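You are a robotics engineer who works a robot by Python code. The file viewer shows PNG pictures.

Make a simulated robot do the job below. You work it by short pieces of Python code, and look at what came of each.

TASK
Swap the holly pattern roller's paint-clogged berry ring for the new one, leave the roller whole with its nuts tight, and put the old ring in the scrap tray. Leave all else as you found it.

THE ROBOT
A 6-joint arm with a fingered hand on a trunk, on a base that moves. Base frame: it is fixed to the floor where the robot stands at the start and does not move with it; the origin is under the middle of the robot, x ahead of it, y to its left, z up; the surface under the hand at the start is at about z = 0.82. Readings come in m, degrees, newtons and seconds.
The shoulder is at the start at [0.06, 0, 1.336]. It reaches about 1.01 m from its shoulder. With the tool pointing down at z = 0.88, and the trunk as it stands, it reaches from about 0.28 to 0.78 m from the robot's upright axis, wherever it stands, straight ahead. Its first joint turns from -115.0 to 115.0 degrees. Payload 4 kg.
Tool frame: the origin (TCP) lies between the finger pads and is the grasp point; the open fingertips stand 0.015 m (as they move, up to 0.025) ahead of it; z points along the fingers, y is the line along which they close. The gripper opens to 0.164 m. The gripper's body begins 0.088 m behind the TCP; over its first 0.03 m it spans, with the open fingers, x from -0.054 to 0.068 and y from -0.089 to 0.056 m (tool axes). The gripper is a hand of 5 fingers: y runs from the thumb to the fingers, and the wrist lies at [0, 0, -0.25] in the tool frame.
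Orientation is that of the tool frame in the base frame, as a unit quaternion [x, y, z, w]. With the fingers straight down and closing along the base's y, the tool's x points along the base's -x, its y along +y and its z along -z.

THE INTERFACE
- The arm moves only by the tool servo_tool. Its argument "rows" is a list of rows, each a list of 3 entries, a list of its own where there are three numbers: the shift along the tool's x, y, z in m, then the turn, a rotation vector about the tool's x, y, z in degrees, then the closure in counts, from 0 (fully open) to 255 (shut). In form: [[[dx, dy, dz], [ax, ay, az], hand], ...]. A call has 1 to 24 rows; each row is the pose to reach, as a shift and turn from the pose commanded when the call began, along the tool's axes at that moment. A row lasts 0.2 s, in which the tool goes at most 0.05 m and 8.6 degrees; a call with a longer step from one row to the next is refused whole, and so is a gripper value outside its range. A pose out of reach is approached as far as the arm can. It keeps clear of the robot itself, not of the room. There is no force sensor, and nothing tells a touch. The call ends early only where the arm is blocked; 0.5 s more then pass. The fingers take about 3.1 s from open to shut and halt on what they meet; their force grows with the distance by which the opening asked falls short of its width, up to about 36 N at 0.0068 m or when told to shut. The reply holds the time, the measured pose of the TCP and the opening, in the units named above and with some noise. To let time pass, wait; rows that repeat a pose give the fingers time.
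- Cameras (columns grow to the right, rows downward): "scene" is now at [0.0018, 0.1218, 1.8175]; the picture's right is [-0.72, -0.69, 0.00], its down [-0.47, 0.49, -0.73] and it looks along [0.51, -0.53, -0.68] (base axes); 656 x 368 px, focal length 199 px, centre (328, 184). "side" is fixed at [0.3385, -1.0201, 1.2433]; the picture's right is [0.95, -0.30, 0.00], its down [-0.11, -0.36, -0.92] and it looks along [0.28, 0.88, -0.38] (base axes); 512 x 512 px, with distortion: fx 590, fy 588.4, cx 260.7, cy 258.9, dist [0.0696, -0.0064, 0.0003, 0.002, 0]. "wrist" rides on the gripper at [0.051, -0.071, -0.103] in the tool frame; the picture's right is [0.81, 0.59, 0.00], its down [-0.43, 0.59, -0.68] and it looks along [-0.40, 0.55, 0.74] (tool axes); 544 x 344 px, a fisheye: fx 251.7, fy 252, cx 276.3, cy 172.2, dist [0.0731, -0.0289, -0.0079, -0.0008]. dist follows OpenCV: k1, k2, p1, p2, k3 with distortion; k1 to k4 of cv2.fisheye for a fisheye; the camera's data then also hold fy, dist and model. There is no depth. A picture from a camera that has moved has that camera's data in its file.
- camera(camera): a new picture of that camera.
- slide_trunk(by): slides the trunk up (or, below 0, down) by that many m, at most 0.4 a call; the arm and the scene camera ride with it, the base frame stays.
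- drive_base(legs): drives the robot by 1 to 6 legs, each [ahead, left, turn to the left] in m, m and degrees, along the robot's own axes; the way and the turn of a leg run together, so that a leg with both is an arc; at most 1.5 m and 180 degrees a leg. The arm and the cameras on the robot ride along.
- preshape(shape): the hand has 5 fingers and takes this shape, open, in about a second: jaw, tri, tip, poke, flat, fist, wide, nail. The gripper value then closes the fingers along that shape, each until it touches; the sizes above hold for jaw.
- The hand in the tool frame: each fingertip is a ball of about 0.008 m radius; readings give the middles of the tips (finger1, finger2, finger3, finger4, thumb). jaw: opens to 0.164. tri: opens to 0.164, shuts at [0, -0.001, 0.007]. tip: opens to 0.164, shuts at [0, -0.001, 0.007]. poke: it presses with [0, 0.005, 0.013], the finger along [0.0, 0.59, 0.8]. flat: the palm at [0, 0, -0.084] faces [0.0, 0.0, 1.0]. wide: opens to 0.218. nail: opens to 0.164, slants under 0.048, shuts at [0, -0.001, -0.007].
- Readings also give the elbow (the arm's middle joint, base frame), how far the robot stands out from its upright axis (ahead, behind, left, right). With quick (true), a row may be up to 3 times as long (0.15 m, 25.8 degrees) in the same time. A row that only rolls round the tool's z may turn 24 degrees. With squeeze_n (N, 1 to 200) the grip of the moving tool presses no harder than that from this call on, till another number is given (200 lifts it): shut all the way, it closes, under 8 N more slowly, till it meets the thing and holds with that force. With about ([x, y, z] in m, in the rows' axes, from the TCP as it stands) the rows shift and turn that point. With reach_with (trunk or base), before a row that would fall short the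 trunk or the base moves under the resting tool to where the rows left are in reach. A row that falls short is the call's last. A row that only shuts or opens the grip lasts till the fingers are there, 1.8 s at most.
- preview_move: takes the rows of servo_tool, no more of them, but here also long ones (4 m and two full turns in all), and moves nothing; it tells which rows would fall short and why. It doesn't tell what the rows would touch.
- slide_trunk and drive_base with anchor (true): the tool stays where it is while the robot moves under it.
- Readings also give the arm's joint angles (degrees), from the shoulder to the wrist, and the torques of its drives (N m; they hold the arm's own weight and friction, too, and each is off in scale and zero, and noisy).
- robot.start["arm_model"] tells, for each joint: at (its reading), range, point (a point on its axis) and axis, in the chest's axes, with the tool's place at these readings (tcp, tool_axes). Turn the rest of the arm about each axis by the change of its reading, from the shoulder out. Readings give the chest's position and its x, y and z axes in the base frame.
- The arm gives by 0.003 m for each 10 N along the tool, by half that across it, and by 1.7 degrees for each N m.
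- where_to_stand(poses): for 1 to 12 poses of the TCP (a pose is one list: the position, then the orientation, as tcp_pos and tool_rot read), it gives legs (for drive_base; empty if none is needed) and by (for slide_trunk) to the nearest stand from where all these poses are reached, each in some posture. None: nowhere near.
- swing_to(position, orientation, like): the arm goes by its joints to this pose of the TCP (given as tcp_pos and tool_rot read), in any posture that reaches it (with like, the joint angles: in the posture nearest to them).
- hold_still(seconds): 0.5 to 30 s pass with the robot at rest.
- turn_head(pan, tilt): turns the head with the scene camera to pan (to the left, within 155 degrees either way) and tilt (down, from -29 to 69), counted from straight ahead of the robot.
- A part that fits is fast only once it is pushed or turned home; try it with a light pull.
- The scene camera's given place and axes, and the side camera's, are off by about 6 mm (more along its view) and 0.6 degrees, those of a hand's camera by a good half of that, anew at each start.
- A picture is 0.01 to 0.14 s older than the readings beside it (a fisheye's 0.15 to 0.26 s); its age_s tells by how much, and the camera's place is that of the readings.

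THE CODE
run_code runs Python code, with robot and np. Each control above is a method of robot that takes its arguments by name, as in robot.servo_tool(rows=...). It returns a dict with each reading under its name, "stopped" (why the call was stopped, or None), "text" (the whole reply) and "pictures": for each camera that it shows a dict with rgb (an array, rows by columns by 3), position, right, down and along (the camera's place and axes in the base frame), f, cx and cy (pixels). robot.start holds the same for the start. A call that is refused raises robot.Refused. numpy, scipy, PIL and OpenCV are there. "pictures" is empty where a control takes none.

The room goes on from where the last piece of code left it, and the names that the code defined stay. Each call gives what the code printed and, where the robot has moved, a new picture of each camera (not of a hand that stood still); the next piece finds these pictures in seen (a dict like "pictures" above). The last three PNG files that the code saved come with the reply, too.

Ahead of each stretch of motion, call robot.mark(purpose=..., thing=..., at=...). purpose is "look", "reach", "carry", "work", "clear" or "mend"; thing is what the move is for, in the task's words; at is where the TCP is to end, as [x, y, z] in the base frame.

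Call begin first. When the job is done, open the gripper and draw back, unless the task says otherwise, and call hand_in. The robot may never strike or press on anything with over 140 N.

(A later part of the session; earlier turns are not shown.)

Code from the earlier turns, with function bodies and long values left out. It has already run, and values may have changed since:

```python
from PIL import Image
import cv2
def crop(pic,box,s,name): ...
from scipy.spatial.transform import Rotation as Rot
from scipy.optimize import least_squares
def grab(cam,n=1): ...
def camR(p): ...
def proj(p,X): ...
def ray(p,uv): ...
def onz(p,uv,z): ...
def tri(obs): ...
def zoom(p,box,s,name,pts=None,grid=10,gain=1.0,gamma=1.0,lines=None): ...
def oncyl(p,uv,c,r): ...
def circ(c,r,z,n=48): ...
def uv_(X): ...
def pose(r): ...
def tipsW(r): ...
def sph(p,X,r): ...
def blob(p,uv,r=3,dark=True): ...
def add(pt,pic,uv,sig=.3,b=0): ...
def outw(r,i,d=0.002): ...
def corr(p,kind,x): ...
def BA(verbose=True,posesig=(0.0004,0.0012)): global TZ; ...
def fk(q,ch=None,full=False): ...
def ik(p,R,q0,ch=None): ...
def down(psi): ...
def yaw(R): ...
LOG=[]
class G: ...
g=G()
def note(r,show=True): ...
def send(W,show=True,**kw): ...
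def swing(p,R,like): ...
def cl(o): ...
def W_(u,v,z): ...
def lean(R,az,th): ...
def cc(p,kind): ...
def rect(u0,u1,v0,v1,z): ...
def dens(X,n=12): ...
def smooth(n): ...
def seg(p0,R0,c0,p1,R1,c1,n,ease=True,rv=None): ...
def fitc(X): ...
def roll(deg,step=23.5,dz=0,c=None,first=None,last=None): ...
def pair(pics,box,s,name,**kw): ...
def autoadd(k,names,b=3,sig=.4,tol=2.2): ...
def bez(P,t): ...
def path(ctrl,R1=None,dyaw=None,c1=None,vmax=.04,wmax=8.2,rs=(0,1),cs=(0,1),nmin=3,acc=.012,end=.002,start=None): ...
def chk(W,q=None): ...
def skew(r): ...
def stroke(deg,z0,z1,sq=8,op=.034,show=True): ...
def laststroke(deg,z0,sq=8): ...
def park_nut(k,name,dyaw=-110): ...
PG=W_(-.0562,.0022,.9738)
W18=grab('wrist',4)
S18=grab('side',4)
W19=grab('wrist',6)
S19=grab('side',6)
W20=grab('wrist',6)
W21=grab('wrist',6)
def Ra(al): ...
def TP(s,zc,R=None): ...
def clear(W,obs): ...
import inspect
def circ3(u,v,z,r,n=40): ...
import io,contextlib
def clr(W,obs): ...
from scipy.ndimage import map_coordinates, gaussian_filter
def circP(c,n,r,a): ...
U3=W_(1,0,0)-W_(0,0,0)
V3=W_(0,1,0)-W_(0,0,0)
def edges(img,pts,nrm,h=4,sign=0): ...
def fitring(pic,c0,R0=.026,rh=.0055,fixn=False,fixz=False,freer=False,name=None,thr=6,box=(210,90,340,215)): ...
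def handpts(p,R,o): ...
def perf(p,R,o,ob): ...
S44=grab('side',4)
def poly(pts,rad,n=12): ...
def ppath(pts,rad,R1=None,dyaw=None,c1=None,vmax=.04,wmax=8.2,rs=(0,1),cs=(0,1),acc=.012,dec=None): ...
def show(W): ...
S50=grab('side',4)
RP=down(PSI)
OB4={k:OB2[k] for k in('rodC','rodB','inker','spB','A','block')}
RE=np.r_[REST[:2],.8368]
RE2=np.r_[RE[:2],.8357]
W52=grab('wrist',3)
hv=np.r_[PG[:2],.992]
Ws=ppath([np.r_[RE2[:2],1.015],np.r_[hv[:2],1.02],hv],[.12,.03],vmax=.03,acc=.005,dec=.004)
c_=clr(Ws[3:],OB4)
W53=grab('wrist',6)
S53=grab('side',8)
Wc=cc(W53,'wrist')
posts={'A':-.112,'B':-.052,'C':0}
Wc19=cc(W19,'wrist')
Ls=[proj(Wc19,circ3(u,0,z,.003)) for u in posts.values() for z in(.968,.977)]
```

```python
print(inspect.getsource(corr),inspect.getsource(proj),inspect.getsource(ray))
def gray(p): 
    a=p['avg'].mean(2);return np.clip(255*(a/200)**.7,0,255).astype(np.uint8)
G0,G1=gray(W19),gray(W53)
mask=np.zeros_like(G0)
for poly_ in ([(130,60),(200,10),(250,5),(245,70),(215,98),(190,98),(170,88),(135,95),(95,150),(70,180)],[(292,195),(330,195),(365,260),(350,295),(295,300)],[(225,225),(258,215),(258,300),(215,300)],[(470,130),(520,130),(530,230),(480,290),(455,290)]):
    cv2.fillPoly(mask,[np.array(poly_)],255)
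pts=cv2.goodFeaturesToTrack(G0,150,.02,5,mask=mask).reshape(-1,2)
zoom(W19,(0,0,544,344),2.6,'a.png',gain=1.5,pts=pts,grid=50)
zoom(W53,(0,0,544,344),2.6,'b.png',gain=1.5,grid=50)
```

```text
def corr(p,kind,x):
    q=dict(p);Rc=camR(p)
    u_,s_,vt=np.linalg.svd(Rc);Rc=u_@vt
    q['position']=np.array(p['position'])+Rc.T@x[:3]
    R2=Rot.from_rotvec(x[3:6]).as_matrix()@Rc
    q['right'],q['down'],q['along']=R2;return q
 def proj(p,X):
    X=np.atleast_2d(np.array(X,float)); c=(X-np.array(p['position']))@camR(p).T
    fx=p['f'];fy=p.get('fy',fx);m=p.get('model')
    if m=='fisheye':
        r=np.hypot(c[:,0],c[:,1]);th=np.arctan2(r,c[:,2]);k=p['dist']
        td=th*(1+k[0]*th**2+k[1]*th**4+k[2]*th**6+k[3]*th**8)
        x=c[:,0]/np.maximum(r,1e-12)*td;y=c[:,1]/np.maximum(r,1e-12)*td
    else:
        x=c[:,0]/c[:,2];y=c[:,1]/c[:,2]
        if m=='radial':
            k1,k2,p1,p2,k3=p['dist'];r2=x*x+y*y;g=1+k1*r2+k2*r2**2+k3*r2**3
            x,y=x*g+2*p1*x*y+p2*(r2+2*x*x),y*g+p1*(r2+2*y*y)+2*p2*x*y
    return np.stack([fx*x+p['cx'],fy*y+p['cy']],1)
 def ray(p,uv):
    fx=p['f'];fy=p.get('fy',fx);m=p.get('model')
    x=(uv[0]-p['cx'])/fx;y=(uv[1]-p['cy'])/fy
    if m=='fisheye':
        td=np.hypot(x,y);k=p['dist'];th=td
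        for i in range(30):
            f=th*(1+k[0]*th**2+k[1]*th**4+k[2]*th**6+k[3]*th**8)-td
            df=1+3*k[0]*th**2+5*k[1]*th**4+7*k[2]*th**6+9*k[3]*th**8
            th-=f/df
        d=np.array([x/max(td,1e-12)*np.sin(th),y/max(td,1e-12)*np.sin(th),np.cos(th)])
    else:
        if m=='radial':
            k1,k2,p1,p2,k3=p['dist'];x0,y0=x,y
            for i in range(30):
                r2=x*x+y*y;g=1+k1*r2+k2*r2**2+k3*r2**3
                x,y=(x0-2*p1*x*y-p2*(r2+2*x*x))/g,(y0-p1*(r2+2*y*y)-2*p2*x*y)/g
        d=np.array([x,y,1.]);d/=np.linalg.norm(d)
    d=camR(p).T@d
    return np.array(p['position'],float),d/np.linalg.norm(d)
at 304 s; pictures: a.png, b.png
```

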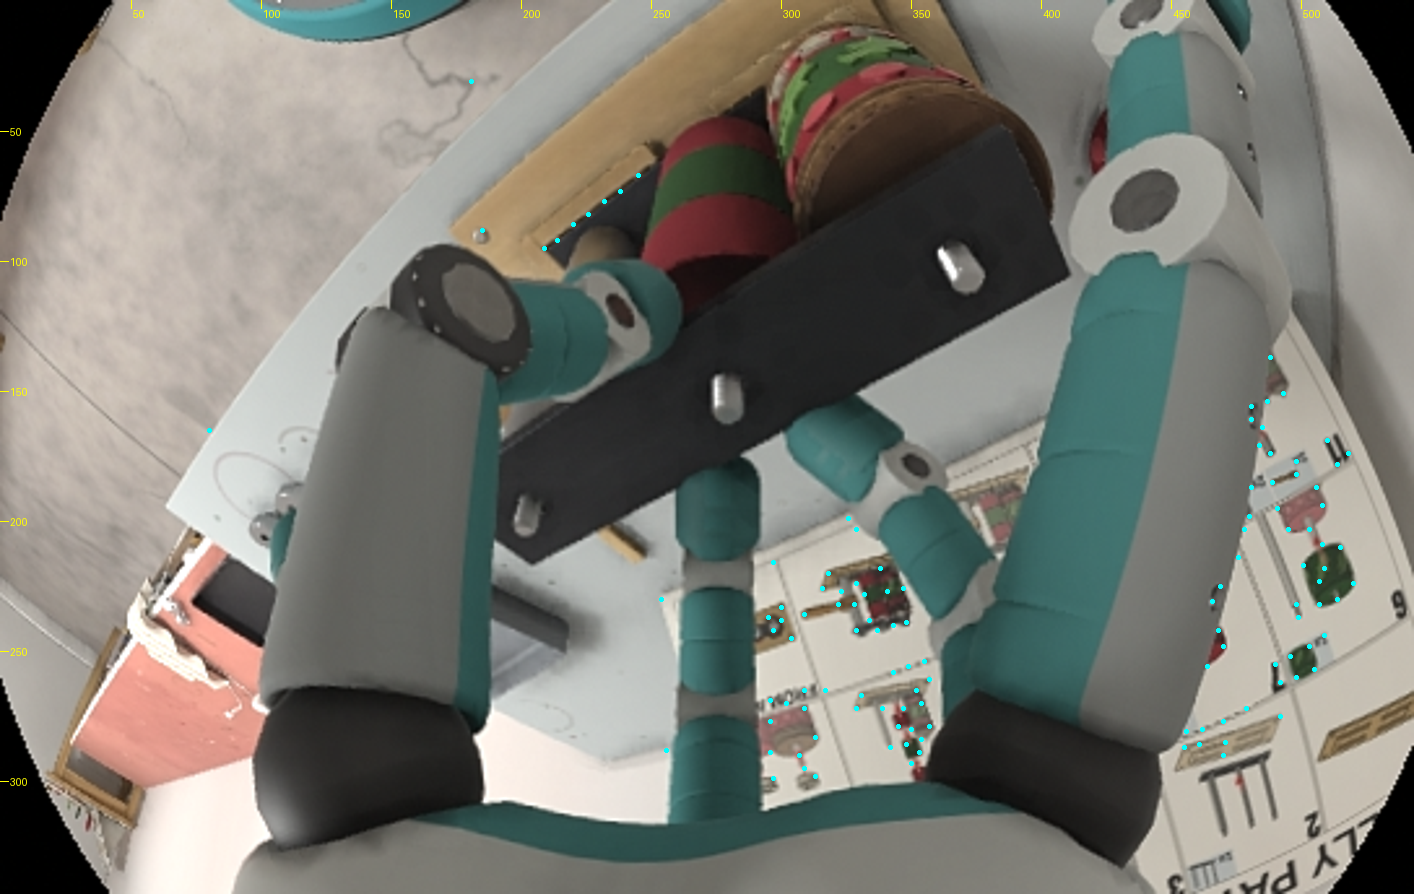

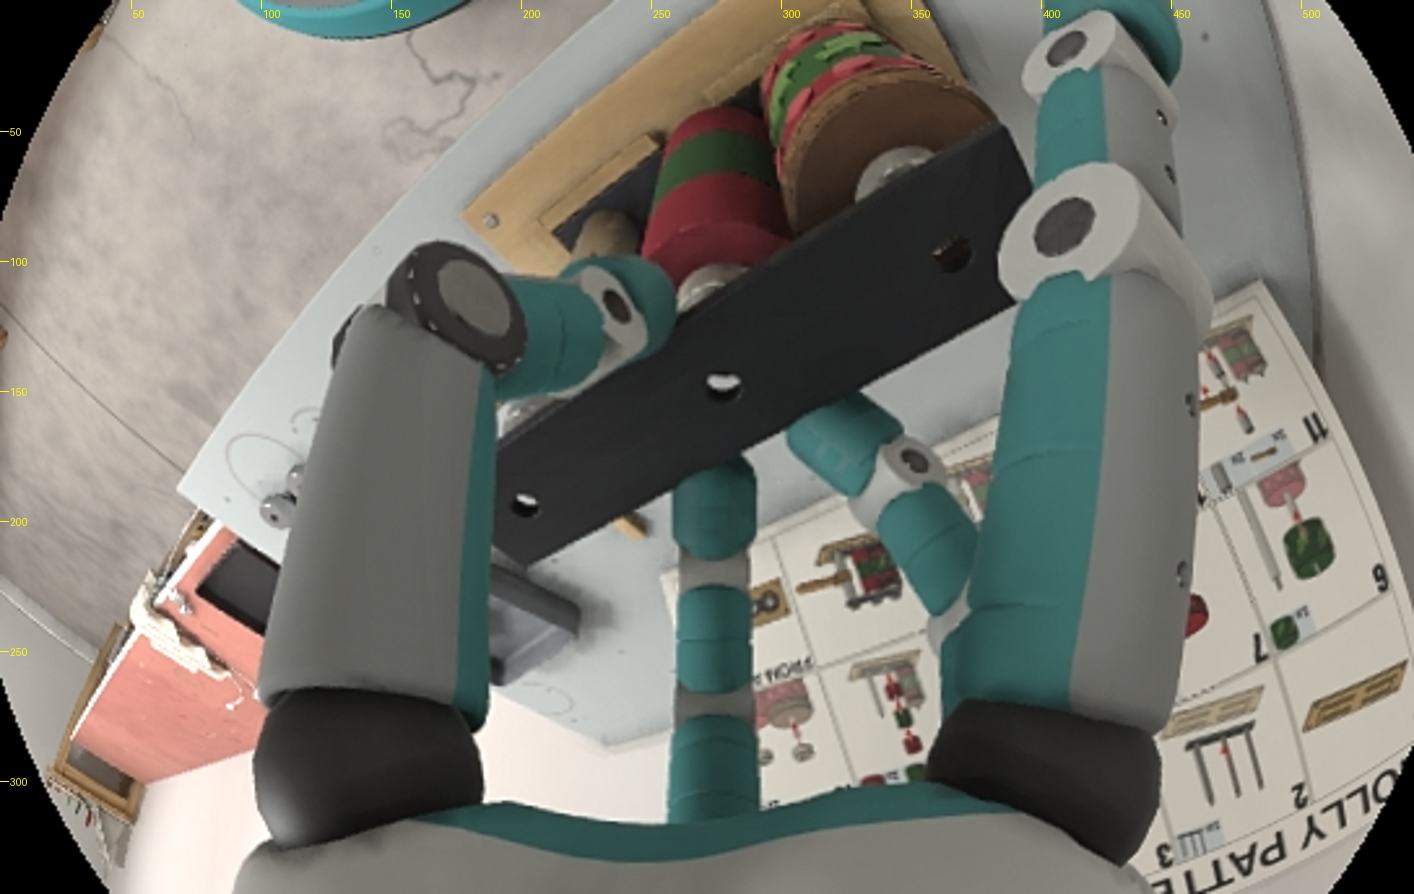

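```python
nc=-V3*.866+np.array([0,0,.5]);pcard=W_(0,.207,.82)
def planept(pc_,px,n,p0):
    out=[]
    for q in px:
        o,d=ray(pc_,q);out.append(o+d*((p0-o)@n)/(d@n))
    return np.array(out)
Z=np.array([0,0,1.])
PATCH=[((150,15,190,40),Z,0),((150,42,175,62),Z,0),((20,135,55,165),Z,0),((178,80,194,95),Z,.826),((205,72,232,84),Z,.832),((235,54,250,66),Z,.832),((66,186,80,198),Z,.82),((82,172,100,186),Z,.82),((238,205,252,218),Z,.824),
 ((304,215,345,245),nc,None),((325,255,358,290),nc,None),((296,255,322,295),nc,None),((498,165,522,200),nc,None),((492,205,525,262),nc,None),((455,280,500,325),nc,None),((205,236,224,252),Z,.8455),((30,300,60,320),Z,.4),((84,258,98,278),Z,.8)]
def register(P0,P1,patches,name=''):
    c0=cc(P0,'wrist');c1=cc(P1,'wrist');I0=gaussian_filter(P0['avg'].mean(2),.8);I1=gaussian_filter(P1['avg'].mean(2),.8);D=[]
    for (x0,y0,x1,y1),n,z in patches:
        yy,xx=np.mgrid[y0:y1,x0:x1];px=np.c_[xx.ravel(),yy.ravel()]
        X=planept(c0,px,n,pcard if z is None else np.array([0,0,z]));a=I0[yy.ravel(),xx.ravel()];a=(a-a.mean())/a.std()
        def f(s):
            q=proj(c1,X)+s;b=map_coordinates(I1,[q[:,1],q[:,0]],order=1);return (b-b.mean())/b.std()-a
        best=min((least_squares(f,s0,diff_step=None,x_scale=1.) for s0 in([.01,.01],[1.5,.01],[-1.5,.01],[.01,1.5],[.01,-1.5])),key=lambda r:r.cost)
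        H=best.jac.T@best.jac/len(a);Xc=X.mean(0)
        D.append((Xc,proj(c1,Xc)[0]+best.x,H/np.linalg.eigvalsh(H)[-1],np.sqrt(2*best.cost/len(a)),z))
        print((x0,y0),np.round(best.x,2),'res %.2f'%D[-1][3])
    D=[d for d in D if d[3]<.45]
    def cam(x):
        q=dict(c1);q['position']=np.array(c1['position'])+U3*x[0]+V3*x[1]+Z*x[2]
        q['right'],q['down'],q['along']=Rot.from_rotvec(x[3:6]).apply(camR(c1));return q
    from scipy.linalg import sqrtm
    def res(x): return np.concatenate([np.real(sqrtm(H))@(proj(cam(x),X)[0]-q) for X,q,H,e,z in D]+[x[:3]/.002*.2,x[3:]/.005*.2])
    r=least_squares(res,np.zeros(6),loss='soft_l1',f_scale=.25,x_scale=1e-3)
    print(name,'shift mm',np.round(r.x[:3]*1000,2),'rot',np.round(np.degrees(r.x[3:]),2),'rms',np.round(np.std(r.fun[:-6]),2))
    return cam(r.x)
C53=register(W19,W53,PATCH,'53')
```

```text
(150, 15) [0.02 0.86] res 0.06
(150, 42) [0.3  0.87] res 0.20
(20, 135) [0.18 0.35] res 0.16
(178, 80) [-0.86  2.12] res 0.40
(205, 72) [0.75 0.83] res 0.13
(235, 54) [-1.04  2.6 ] res 0.26
(66, 186) [0.46 1.06] res 0.12
(82, 172) [0.19 1.26] res 0.12
(238, 205) [0.18 1.57] res 0.15
(304, 215) [-0.86  1.19] res 0.07
(325, 255) [-1.    1.08] res 0.09
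(296, 255) [-0.79  0.98] res 0.09
(498, 165) [-1.08  1.4 ] res 0.07
(492, 205) [-1.19  1.37] res 0.04
(455, 280) [-1.26  1.22] res 0.17
(205, 236) [3.71 3.63] res 0.17
(30, 300) [ 0.38 -0.58] res 0.11
(84, 258) [-0.55  2.03] res 0.25
53 shift mm [ 2.6  -0.88 -0.11] rot [ 0.04  0.07 -0.07] rms 0.55
at 304 s; pictures: none, as the robot has not moved
```

```python
def tiles(items,s,name,h=14,**kw):
    ims=[zoom(p,(int(c[0])-h,int(c[1])-h,int(c[0])+h,int(c[1])+h),s,name,grid=5,**kw) for p,c in items]
    n=3;rows=(len(ims)+n-1)//n;w=ims[0].width
    o=Image.new('RGB',(w*n,w*rows))
    for i,im in enumerate(ims):o.paste(im,((i%n)*w,(i//n)*w))
    o.save(name)
tiles([(W53,(202,193)),(W53,(278,148)),(W53,(366,98)),(W19,(202,198)),(W19,(279,153)),(W19,(369,103))],16,'a.png',gain=3,gamma=.8)
tiles([(S53,(193,196)),(S53,(204,186)),(S53,(212,178)),(S19,(193,201)),(S19,(205,192)),(S19,(213,184)),(S50,(193,201)),(S50,(205,192)),(S44,(213,184))],16,'b.png',h=11,gain=1.8)
```

```text
at 304 s; pictures: a.png, b.png
```

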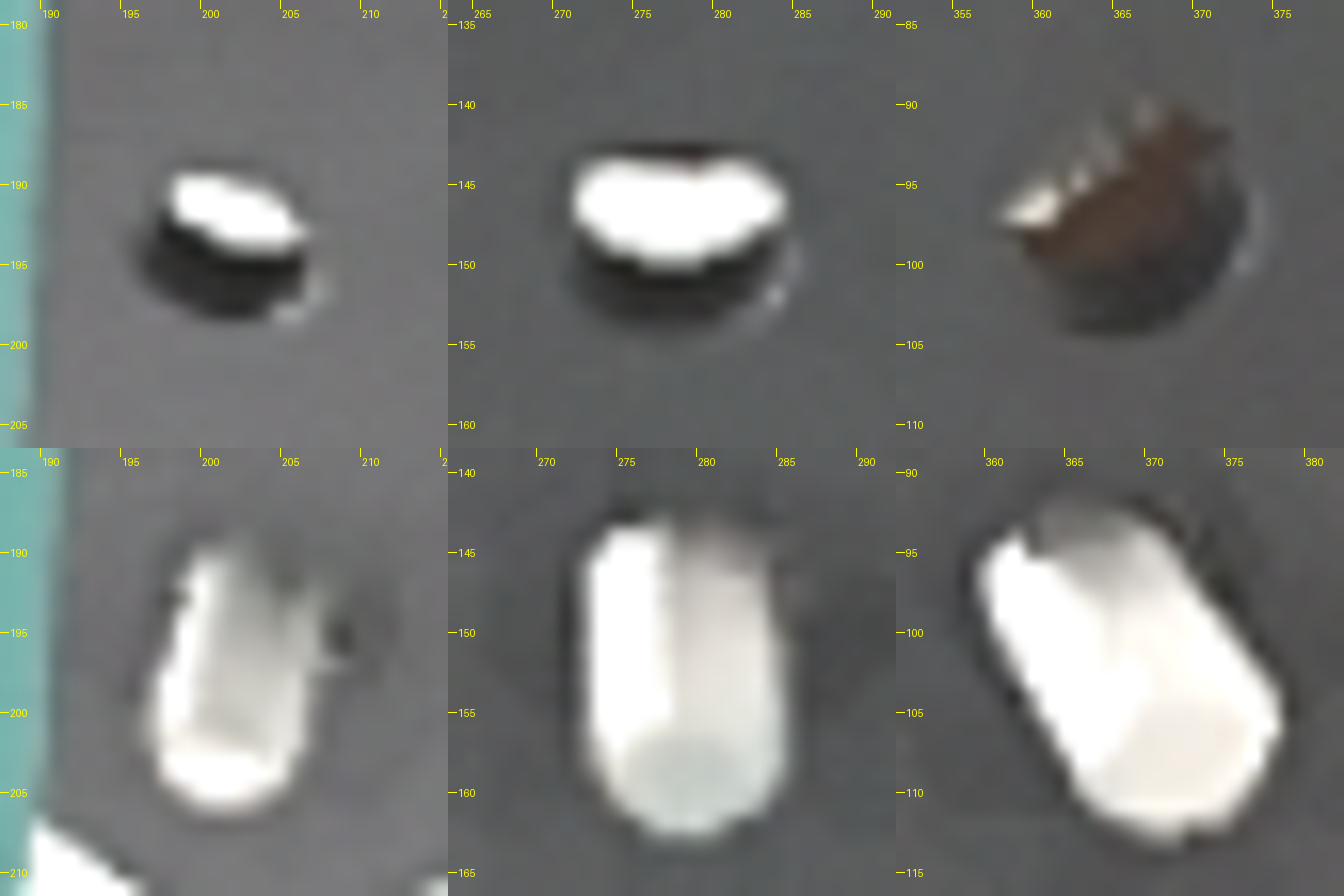

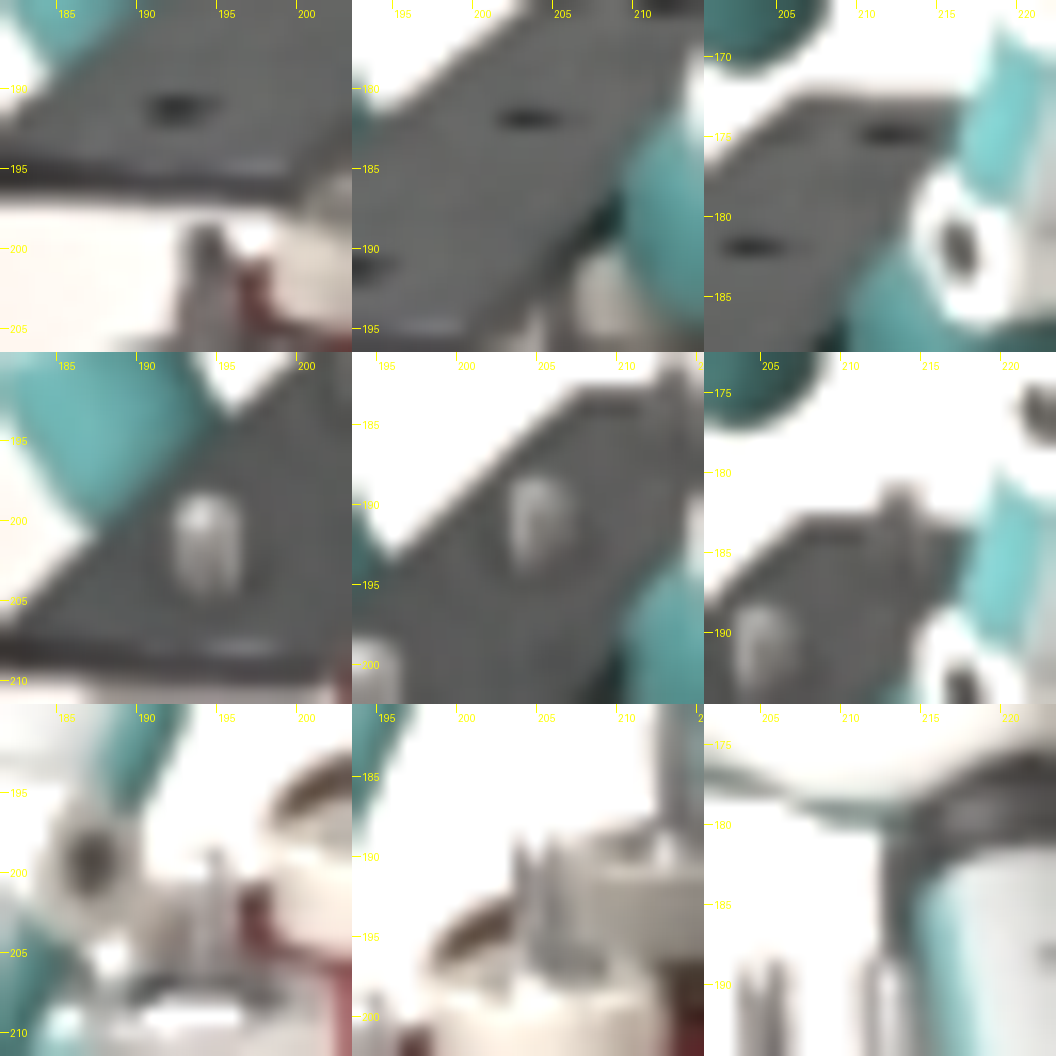

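```python
PA=[p for p in PATCH if p[0][:2] not in((205,236),(30,300),(84,258))]
C53=register(W19,W53,PA,'53')
C19=cc(W19,'wrist')
def uvz(X): return np.round(np.r_[uv_(X),X[2]]*1000,1)
print('cam19',uvz(np.array(C19['position'])),'cam53 raw',uvz(np.array(cc(W53,'wrist')['position'])),'reg',uvz(np.array(C53['position'])))
Sc=cc(S53,'side')
stud={'A':((201.3,203.2),(194.3,199.3)),'B':((279.3,159.0),(205.1,188.9)),'C':((371.7,107.6),(213.7,181.2))}
hole={'A':((201.9,193.6),(192.7,191.3)),'B':((277.8,148.3),(203.7,181.9)),'C':((366.2,97.7),(212.3,174.9))}
for k in 'ABC':
    Xs,e=tri([(C19,stud[k][0]),(Sc,stud[k][1])]);Xh,e2=tri([(C53,hole[k][0]),(Sc,hole[k][1])]);Xr,e3=tri([(cc(W53,'wrist'),hole[k][0]),(Sc,hole[k][1])])
    print(k,'stud',uvz(Xs),e,'hole',uvz(Xh),e2,'raw',uvz(Xr),e3,'d',np.round(uvz(Xh)-uvz(Xs),1))
```

```text
(150, 15) [0.02 0.86] res 0.06
(150, 42) [0.3  0.87] res 0.20
(20, 135) [0.18 0.35] res 0.16
(178, 80) [-0.86  2.12] res 0.40
(205, 72) [0.75 0.83] res 0.13
(235, 54) [-1.04  2.6 ] res 0.26
(66, 186) [0.46 1.06] res 0.12
(82, 172) [0.19 1.26] res 0.12
(238, 205) [0.18 1.57] res 0.15
(304, 215) [-0.86  1.19] res 0.07
(325, 255) [-1.    1.08] res 0.09
(296, 255) [-0.79  0.98] res 0.09
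(498, 165) [-1.08  1.4 ] res 0.07
(492, 205) [-1.19  1.37] res 0.04
(455, 280) [-1.26  1.22] res 0.17
53 shift mm [ 2.64 -0.84 -0.03] rot [ 0.04  0.08 -0.07] rms 0.14
cam19 [  -4.9  -67.7 1075.6] cam53 raw [  -5.9  -67.4 1094.5] reg [  -3.2  -68.3 1094.4]
A stud [-111.8    0.4  976.7] [array([0.1, 0.1]), array([-0.,  0.])] hole [-109.8   -1.9  989. ] [array([-0.3, -0.2]), array([ 0.1, -0. ])] raw [-111.8   -1.2  989.6] [array([-0.4, -0.2]), array([ 0.2, -0. ])] d [ 2.  -2.3 12.3]
B stud [-51.8  -0.2 976.8] [array([0.2, 0.2]), array([-0.1,  0. ])] hole [-50.1  -2.3 988.2] [array([-0.3, -0.2]), array([ 0.1, -0. ])] raw [-52.4  -1.6 988.9] [array([-0.3, -0.2]), array([ 0.1, -0. ])] d [ 1.7 -2.1 11.4]
C stud [ -0.   -0.3 976.2] [array([0.3, 0.2]), array([-0.1,  0.1])] hole [  1.6  -2.5 987.1] [array([-0.6, -0.5]), array([ 0.2, -0.1])] raw [ -0.9  -1.8 987.8] [array([-0.5, -0.4]), array([ 0.1, -0.1])] d [ 1.6 -2.2 10.9]
at 304 s; pictures: none, as the robot has not moved
```

```python
def outl(Cc): return [proj(Cc,circ3(u,0,z,r)) for u,z,r in((-.052,.962,.012),(-.052,.953,.012),(0,.962,.012),(0,.951,.012),(0,.951,.026),(-.052,.953,.0225),(-.052,.915,.0225),(-.112,.964,.0125))]
a=zoom(W53,(185,10,410,180),6,'a.png',gain=2,gamma=.8,lines=outl(C53))
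b=zoom(W19,(185,10,410,180),6,'b.png',gain=2,gamma=.8,lines=outl(C19))
# patches on the roller itself (inker bands, base plate)
for nm,Cc,P_ in(('19',C19,W19),('53',C53,W53)):
    I=gaussian_filter(P_['avg'][...,0]-P_['avg'][...,1],.7)
    for z in(.875,.89,.925,.94):
        o=np.array(Cc['position']);c=W_(-.052,0,z);d=(c-o);d[2]=0;d/=np.linalg.norm(d);n=np.cross(Z,d)
        out=[]
        for s in(-1,1):
            t=np.linspace(.017,.029,61);q=proj(Cc,c+s*np.outer(t,n));v=map_coordinates(I,[q[:,1],q[:,0]],order=1);gd=np.abs(np.gradient(v));i=gd.argmax();w=np.clip(gd-.6*gd[i],0,None)*(abs(t-t[i])<.002)
            out.append((round(s*1000*(w@t)/w.sum(),2),round(gd[i],1)))
        print(nm,z,out,'n',np.round([n@U3,n@V3],2))
```

```text
19 0.875 [(np.float64(-18.51), np.float32(2.8)), (np.float64(18.34), np.float32(0.6))] n [0.82 0.57]
19 0.89 [(np.float64(-22.29), np.float32(3.4)), (np.float64(22.01), np.float32(0.4))] n [0.82 0.57]
19 0.925 [(np.float64(-25.81), np.float32(1.0)), (np.float64(24.77), np.float32(0.0))] n [0.82 0.57]
19 0.94 [(np.float64(-28.69), np.float32(2.0)), (np.float64(20.38), np.float32(0.1))] n [0.82 0.57]
53 0.875 [(np.float64(-20.0), np.float32(2.9)), (np.float64(25.14), np.float32(0.2))] n [0.81 0.58]
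53 0.89 [(np.float64(-22.4), np.float32(3.0)), (np.float64(24.19), np.float32(0.2))] n [0.81 0.58]
53 0.925 [(np.float64(-21.97), np.float32(1.9)), (np.float64(25.57), np.float32(0.1))] n [0.81 0.58]
53 0.94 [(np.float64(-26.22), np.float32(1.1)), (np.float64(17.0), np.float32(0.1))] n [0.81 0.58]
at 304 s; pictures: a.png, b.png
```

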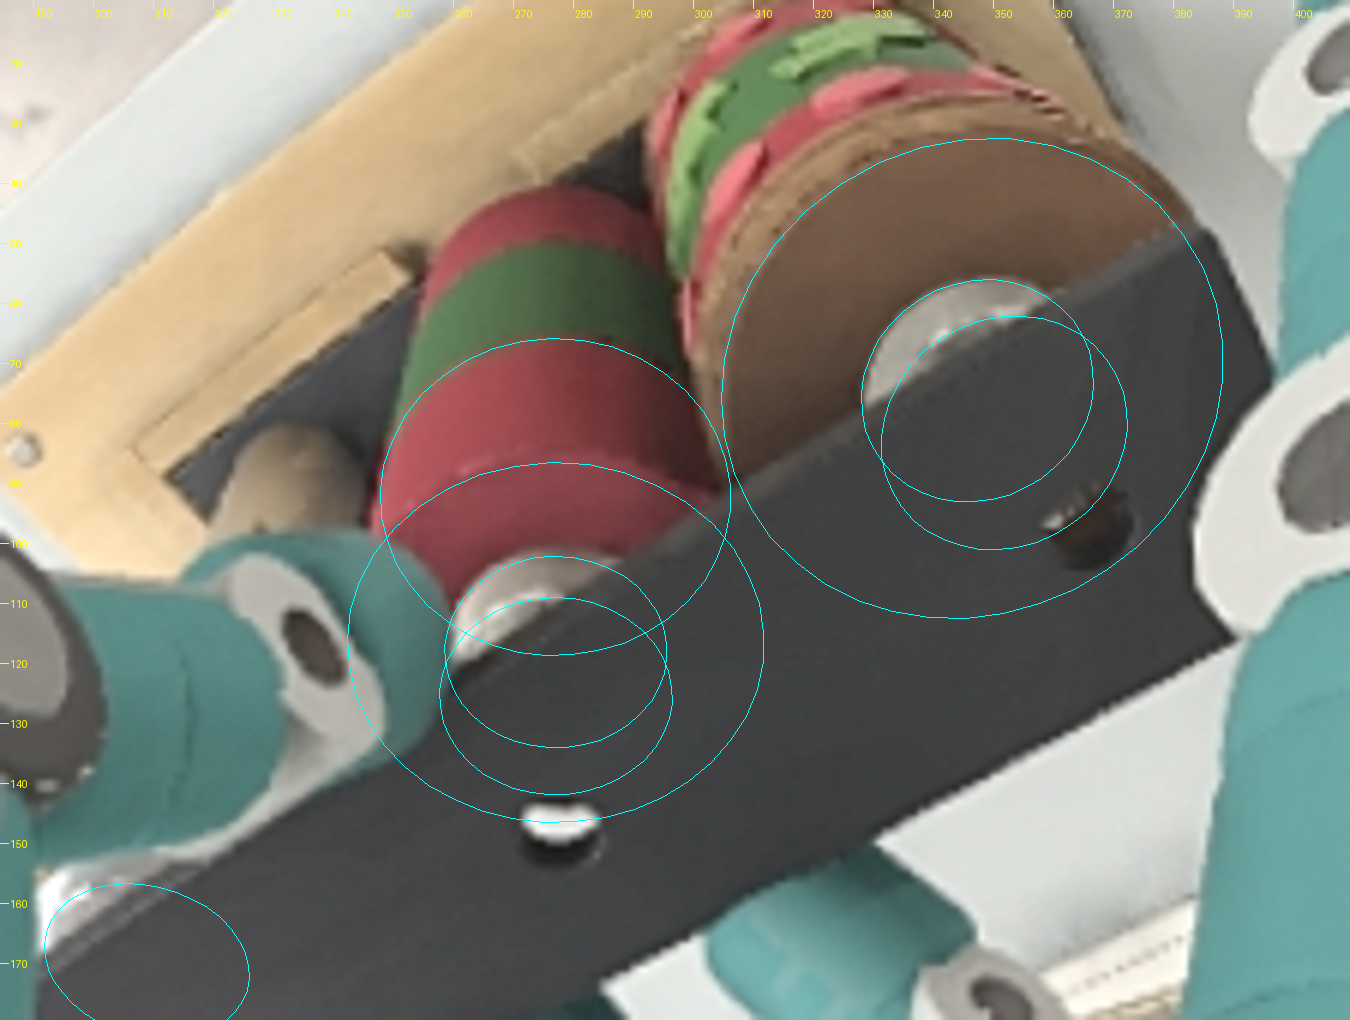

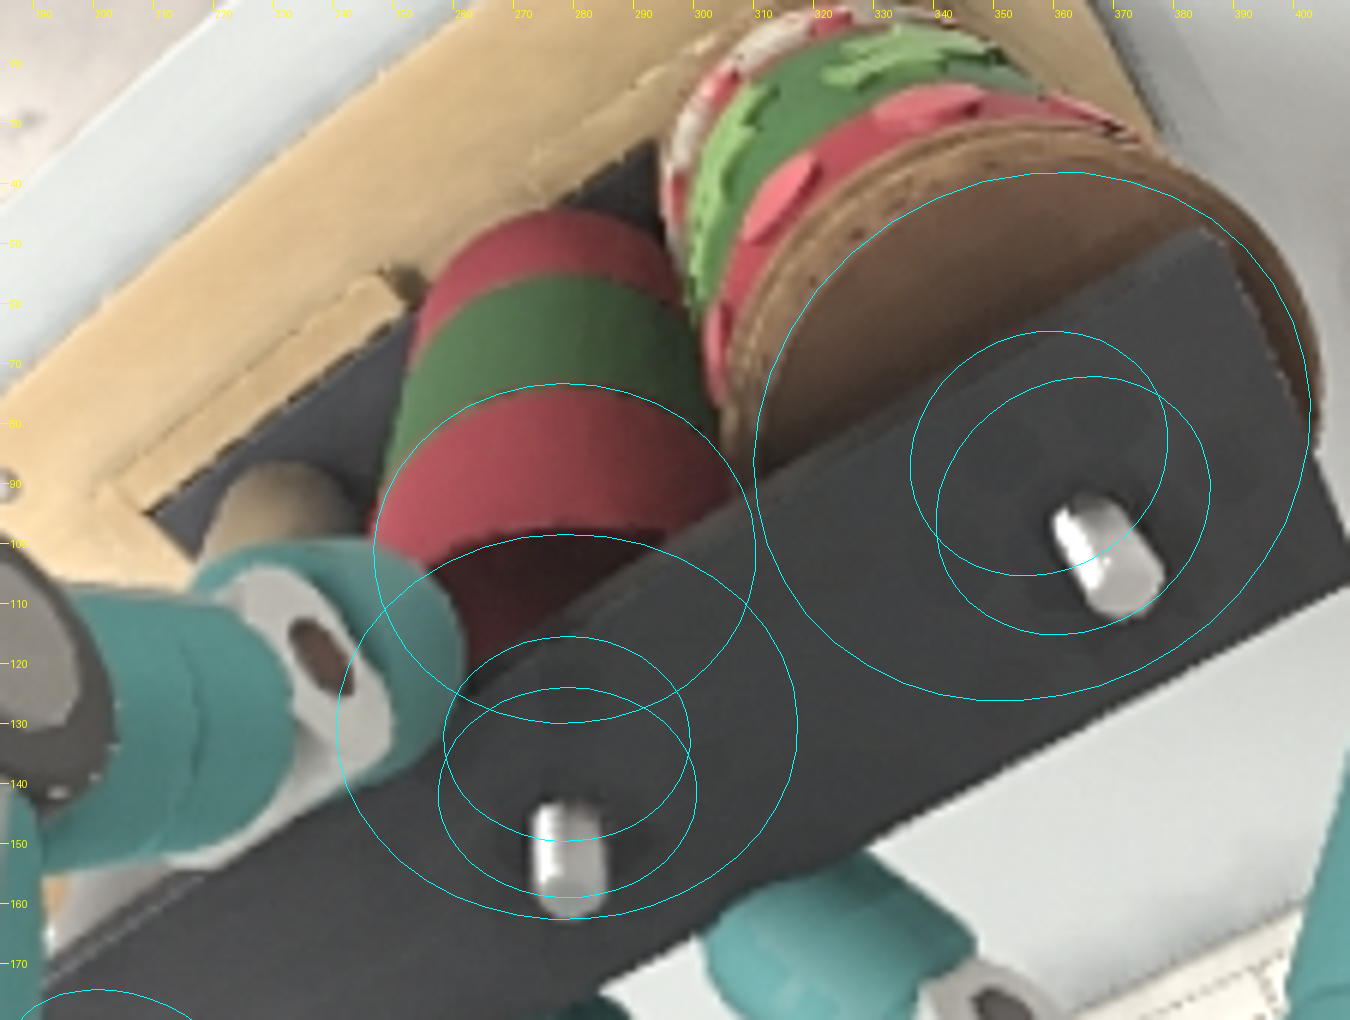

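```python
p1=g.p+U3*(-.0017)+V3*.0022;p1[2]=.9868
R54=send(seg(g.p,g.R,g.c,p1,g.R,g.c,3)+[(p1,g.R,g.c)],squeeze_n=10)
def track(P0,P1,c,h=9,sg=.7):
    I0=gaussian_filter(P0['avg'].mean(2),sg);I1=gaussian_filter(P1['avg'].mean(2),sg)
    yy,xx=np.mgrid[-h:h+1,-h:h+1];a=map_coordinates(I0,[yy.ravel()+c[1],xx.ravel()+c[0]],order=1);a=(a-a.mean())/a.std()
    def f(s):
        b=map_coordinates(I1,[yy.ravel()+c[1]+s[1],xx.ravel()+c[0]+s[0]],order=1);return (b-b.mean())/b.std()-a
    r=min((least_squares(f,s0) for s0 in([.01,.01],[.3,3],[1,4],[-1,-1])),key=lambda r:r.cost);return np.array(c)+r.x,round(np.sqrt(2*r.cost/len(a)),2)
W54=grab('wrist',6);S54=grab('side',8)
with contextlib.redirect_stdout(io.StringIO()) as b_: C54=register(W19,W54,PA,'54')
print(b_.getvalue().splitlines()[-1],uvz(np.array(C54['position'])))
for k in 'ABC': print(k,track(W53,W54,hole[k][0]),track(S53,S54,hole[k][1],h=3))
tiles([(W54,(202,193)),(W54,(278,148)),(W54,(366,98)),(S54,(193,196)),(S54,(204,186)),(S54,(212,178))],16,'a.png',gain=2.2,gamma=.8)
```

```text
t 305.3 stop None tcp [ 0.5456 -0.1019  0.9866] err mm [-0.8 -0.1 -0.2] rot err [0.  0.2 0.3] yaw -119.1 open 0.0344
  q [11.9, 42.0, 0.0, 109.0, 0.0, 28.9, 17.2] tq [0.96, -19.94, 1.57, -7.84, 0.25, 0.15, -0.35] chest z 1.336
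  tips [[97.9, -31.8, 1.1], [15.4, 19.1, 6.9], [-13.9, 19.3, 5.8], [-96.8, -29.6, 2.9], [-0.2, -26.2, 7.7]]
54 shift mm [ 1.16 -0.35 -0.4 ] rot [-0.01  0.12 -0.07] rms 0.14 [  -6.3  -66.  1088.6]
A (array([201.1735, 193.0661]), np.float32(0.11)) (array([194.0132, 195.3026]), np.float32(0.22))
B (array([277.4564, 148.6108]), np.float32(0.19)) (array([204.8216, 185.5643]), np.float32(0.2))
C (array([366.5301,  97.8013]), np.float32(0.88)) (array([213.6576, 178.2664]), np.float32(0.08))
at 305 s; pictures: scene, wrist, side, a.png
```

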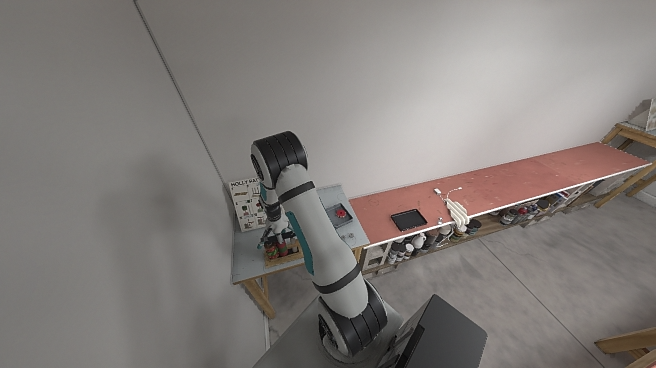

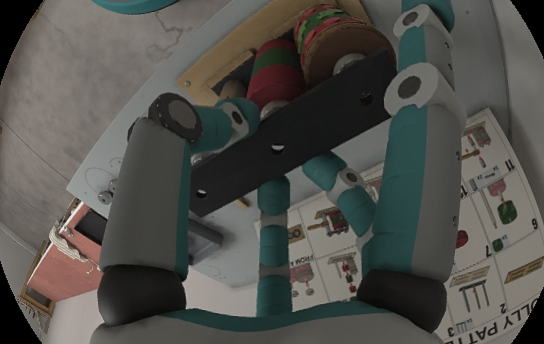

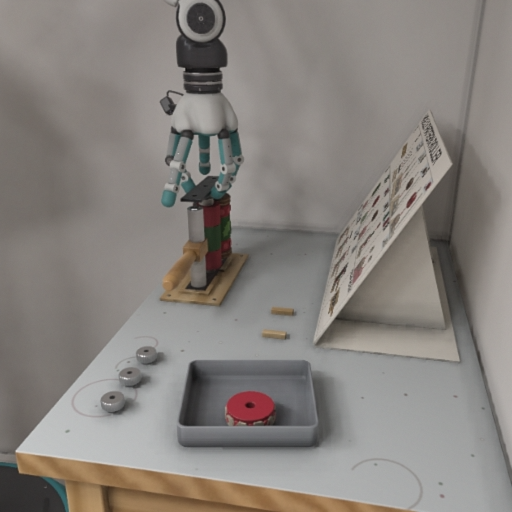

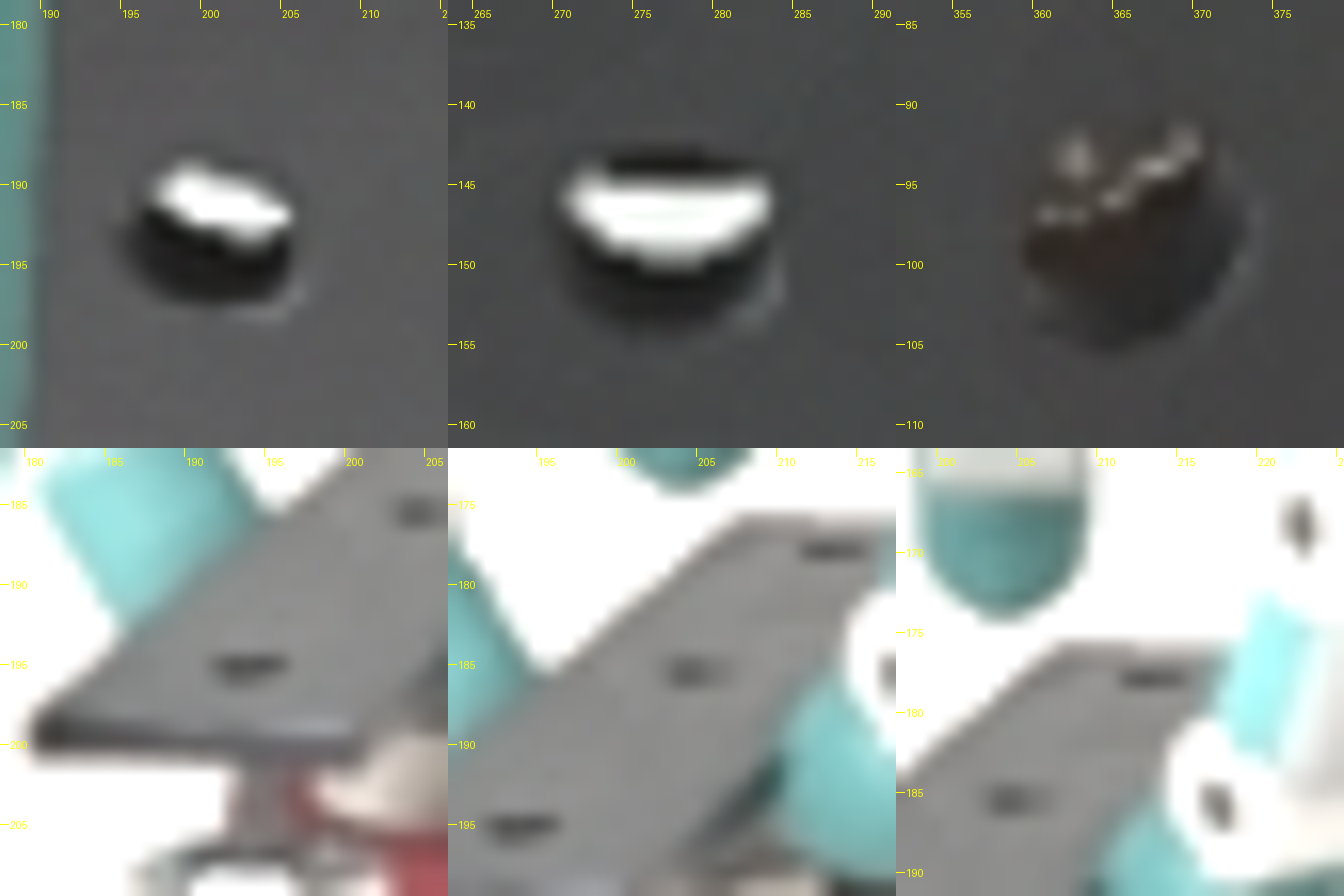

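```python
h54={'A':((201.2,193.1),(194.0,195.3)),'B':((277.4,148.5),(204.85,185.6)),'C':((366.2,98.2),(213.65,178.25))}
ST={}
for k in 'ABC':
    Xs,e=tri([(C19,stud[k][0]),(Sc,stud[k][1])]);Xh,e2=tri([(C54,h54[k][0]),(Sc,h54[k][1])]);ST[k]=Xs
    print(k,'hole',uvz(Xh),e2,'d',np.round(uvz(Xh)-uvz(Xs),1))
W54b=grab('wrist',4)
with contextlib.redirect_stdout(io.StringIO()) as b_: C54b=register(W19,W54b,PA,'54b')
print(b_.getvalue().splitlines()[-1],uvz(np.array(C54b['position'])))
print([np.round(uvz(np.array(l['tcp_pos'])),1).tolist() for l in LOG[-3:]],uvz(g.p))
```

```text
A hole [-112.5    0.3  983.3] [array([0.4, 0.2]), array([-0.2,  0. ])] d [-0.7 -0.1  6.6]
B hole [-53.1   0.1 982.8] [array([0.1, 0.1]), array([-0.,  0.])] d [-1.3  0.3  6. ]
C hole [ -1.3   0.3 981.9] [array([0.1, 0.1]), array([-0.,  0.])] d [-1.3  0.6  5.7]
54b shift mm [ 1.16 -0.36 -0.4 ] rot [-0.01  0.12 -0.07] rms 0.14 [  -6.3  -66.  1088.6]
[[-199.4, 152.4, 836.0], [-56.6, 1.4, 992.4], [-58.4, 3.8, 986.6]] [-57.9   4.4 986.8]
at 305 s; pictures: none, as the robot has not moved
```

```python
p1=g.p+U3*(.0007)+V3*(-.0002)
R55=send([(np.r_[p1[:2],z],g.R,g.c) for z in(.9862,.9848,.9833,.982,.982)],squeeze_n=10)
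W55=grab('wrist',4);S55=grab('side',6)
with contextlib.redirect_stdout(io.StringIO()) as b_: C55=register(W19,W55,PA,'55')
print(b_.getvalue().splitlines()[-1],uvz(np.array(C55['position'])))
tiles([(W55,(202,193)),(W55,(278,148)),(W55,(366,98)),(S55,(193,196)),(S55,(204,186)),(S55,(212,178))],16,'a.png',gain=2.2,gamma=.8)
```

```text
t 306.6 stop None tcp [ 0.5457 -0.1013  0.9825] err mm [-0.8 -0.2  0.5] rot err [-0.1  0.2  0.3] yaw -119.1 open 0.0343
  q [11.8, 42.6, 0.0, 108.8, 0.0, 28.5, 17.4] tq [0.79, -21.08, 1.39, -7.46, 0.23, 0.0, -0.32] chest z 1.336
  tips [[97.9, -31.8, 1.1], [15.4, 19.1, 6.9], [-13.9, 19.3, 5.8], [-96.8, -29.6, 2.9], [-0.2, -26.2, 7.7]]
55 shift mm [ 0.03 -0.93 -0.83] rot [ 0.02  0.16 -0.04] rms 0.09 [  -5.   -66.2 1083.8]
at 307 s; pictures: scene, wrist, side, a.png
```

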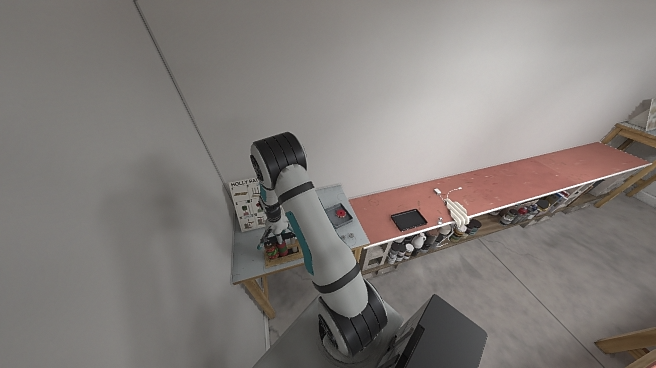

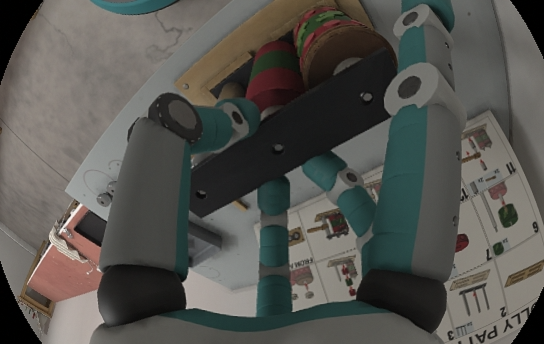

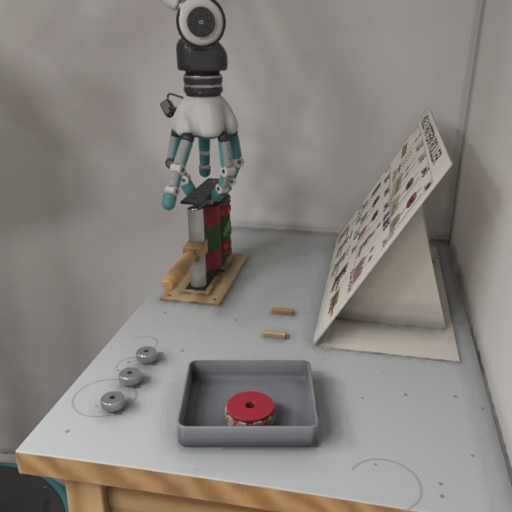

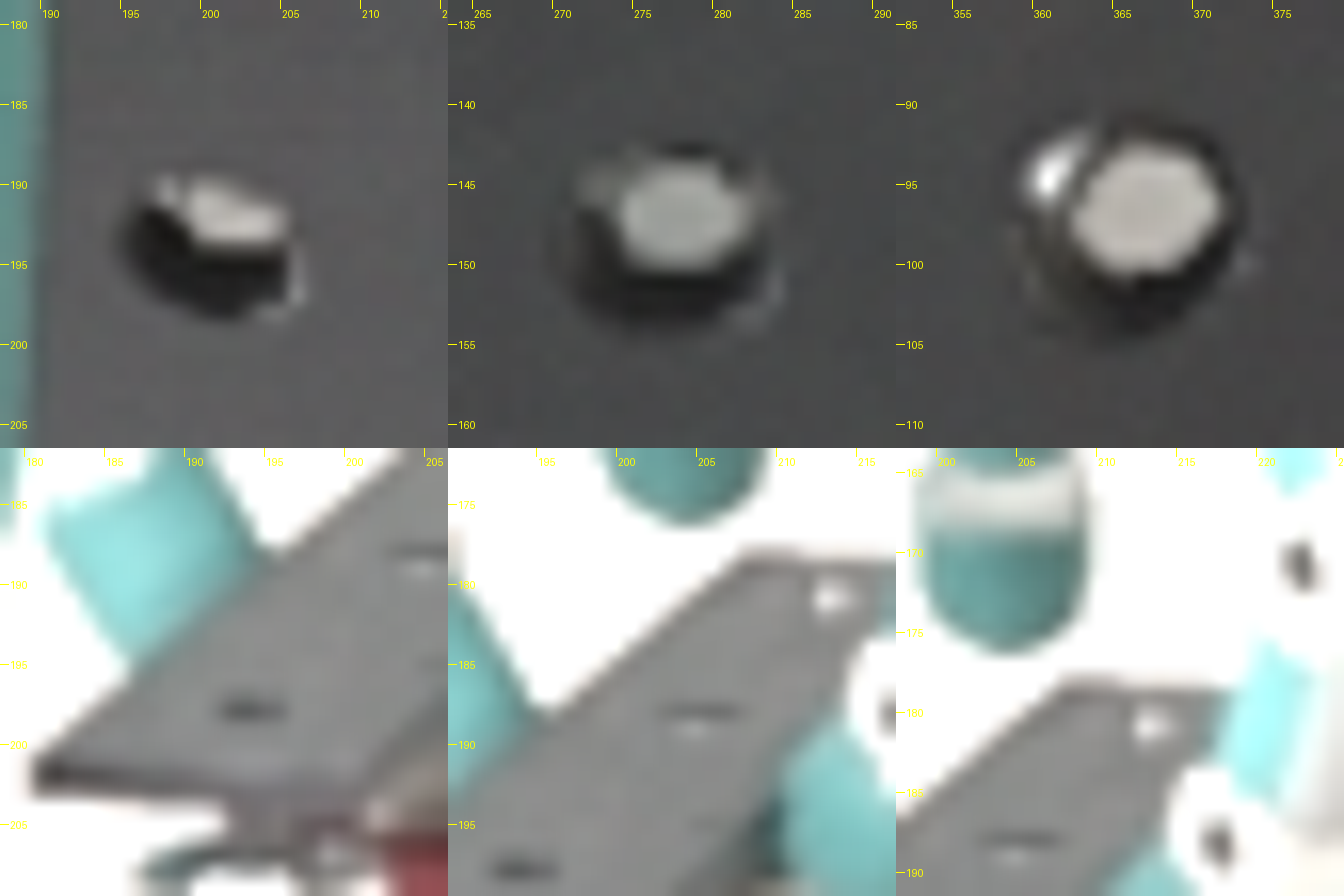

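```python
R56=send([(np.r_[p1[:2],z],g.R,g.c) for z in(.9795,.977,.9745,.973,.9724)],squeeze_n=10)
W56=grab('wrist',3);S56=grab('side',4)
robot.mark(purpose='clear',thing='top plate',at=[float(x) for x in g.p])
R57=send([(g.p,g.R,cl(.05))])
W57=grab('wrist',4);S57=grab('side',6)
pair([W18,W57],(150,40,430,260),2.7,'a.png',gain=1.5)
pair([S18,S57],(170,165,240,235),10,'b.png',gain=1.4)
```

```text
t 307.8 stop None tcp [ 0.5477 -0.1014  0.9727] err mm [ 1.2 -0.3  0.3] rot err [-0.1  0.2  0.3] yaw -119.1 open 0.0337
  q [11.8, 43.9, 0.0, 108.3, 0.0, 27.7, 17.4] tq [0.77, -20.39, 2.0, -8.25, 0.19, 0.05, -0.32] chest z 1.336
  tips [[97.9, -31.8, 1.1], [15.4, 19.1, 6.9], [-15.2, 18.7, 5.9], [-96.8, -29.6, 2.9], [-0.2, -26.2, 7.7]]
t 309.4 stop None tcp [ 0.5462 -0.1004  0.9721] err mm [-0.3  0.7 -0.3] rot err [-0.1  0.2  0.3] yaw -119.1 open 0.0491
  q [11.7, 44.0, 0.0, 108.4, 0.0, 27.6, 17.4] tq [0.89, -20.45, 1.21, -7.65, 0.2, 0.1, -0.35] chest z 1.336
  tips [[112.2, -37.2, -9.7], [20.3, 27.1, 7.0], [-19.5, 25.7, 6.7], [-113.2, -36.8, -10.6], [-0.4, -33.0, 7.1]]
at 309 s; pictures: scene, wrist, side, a.png, b.png
```

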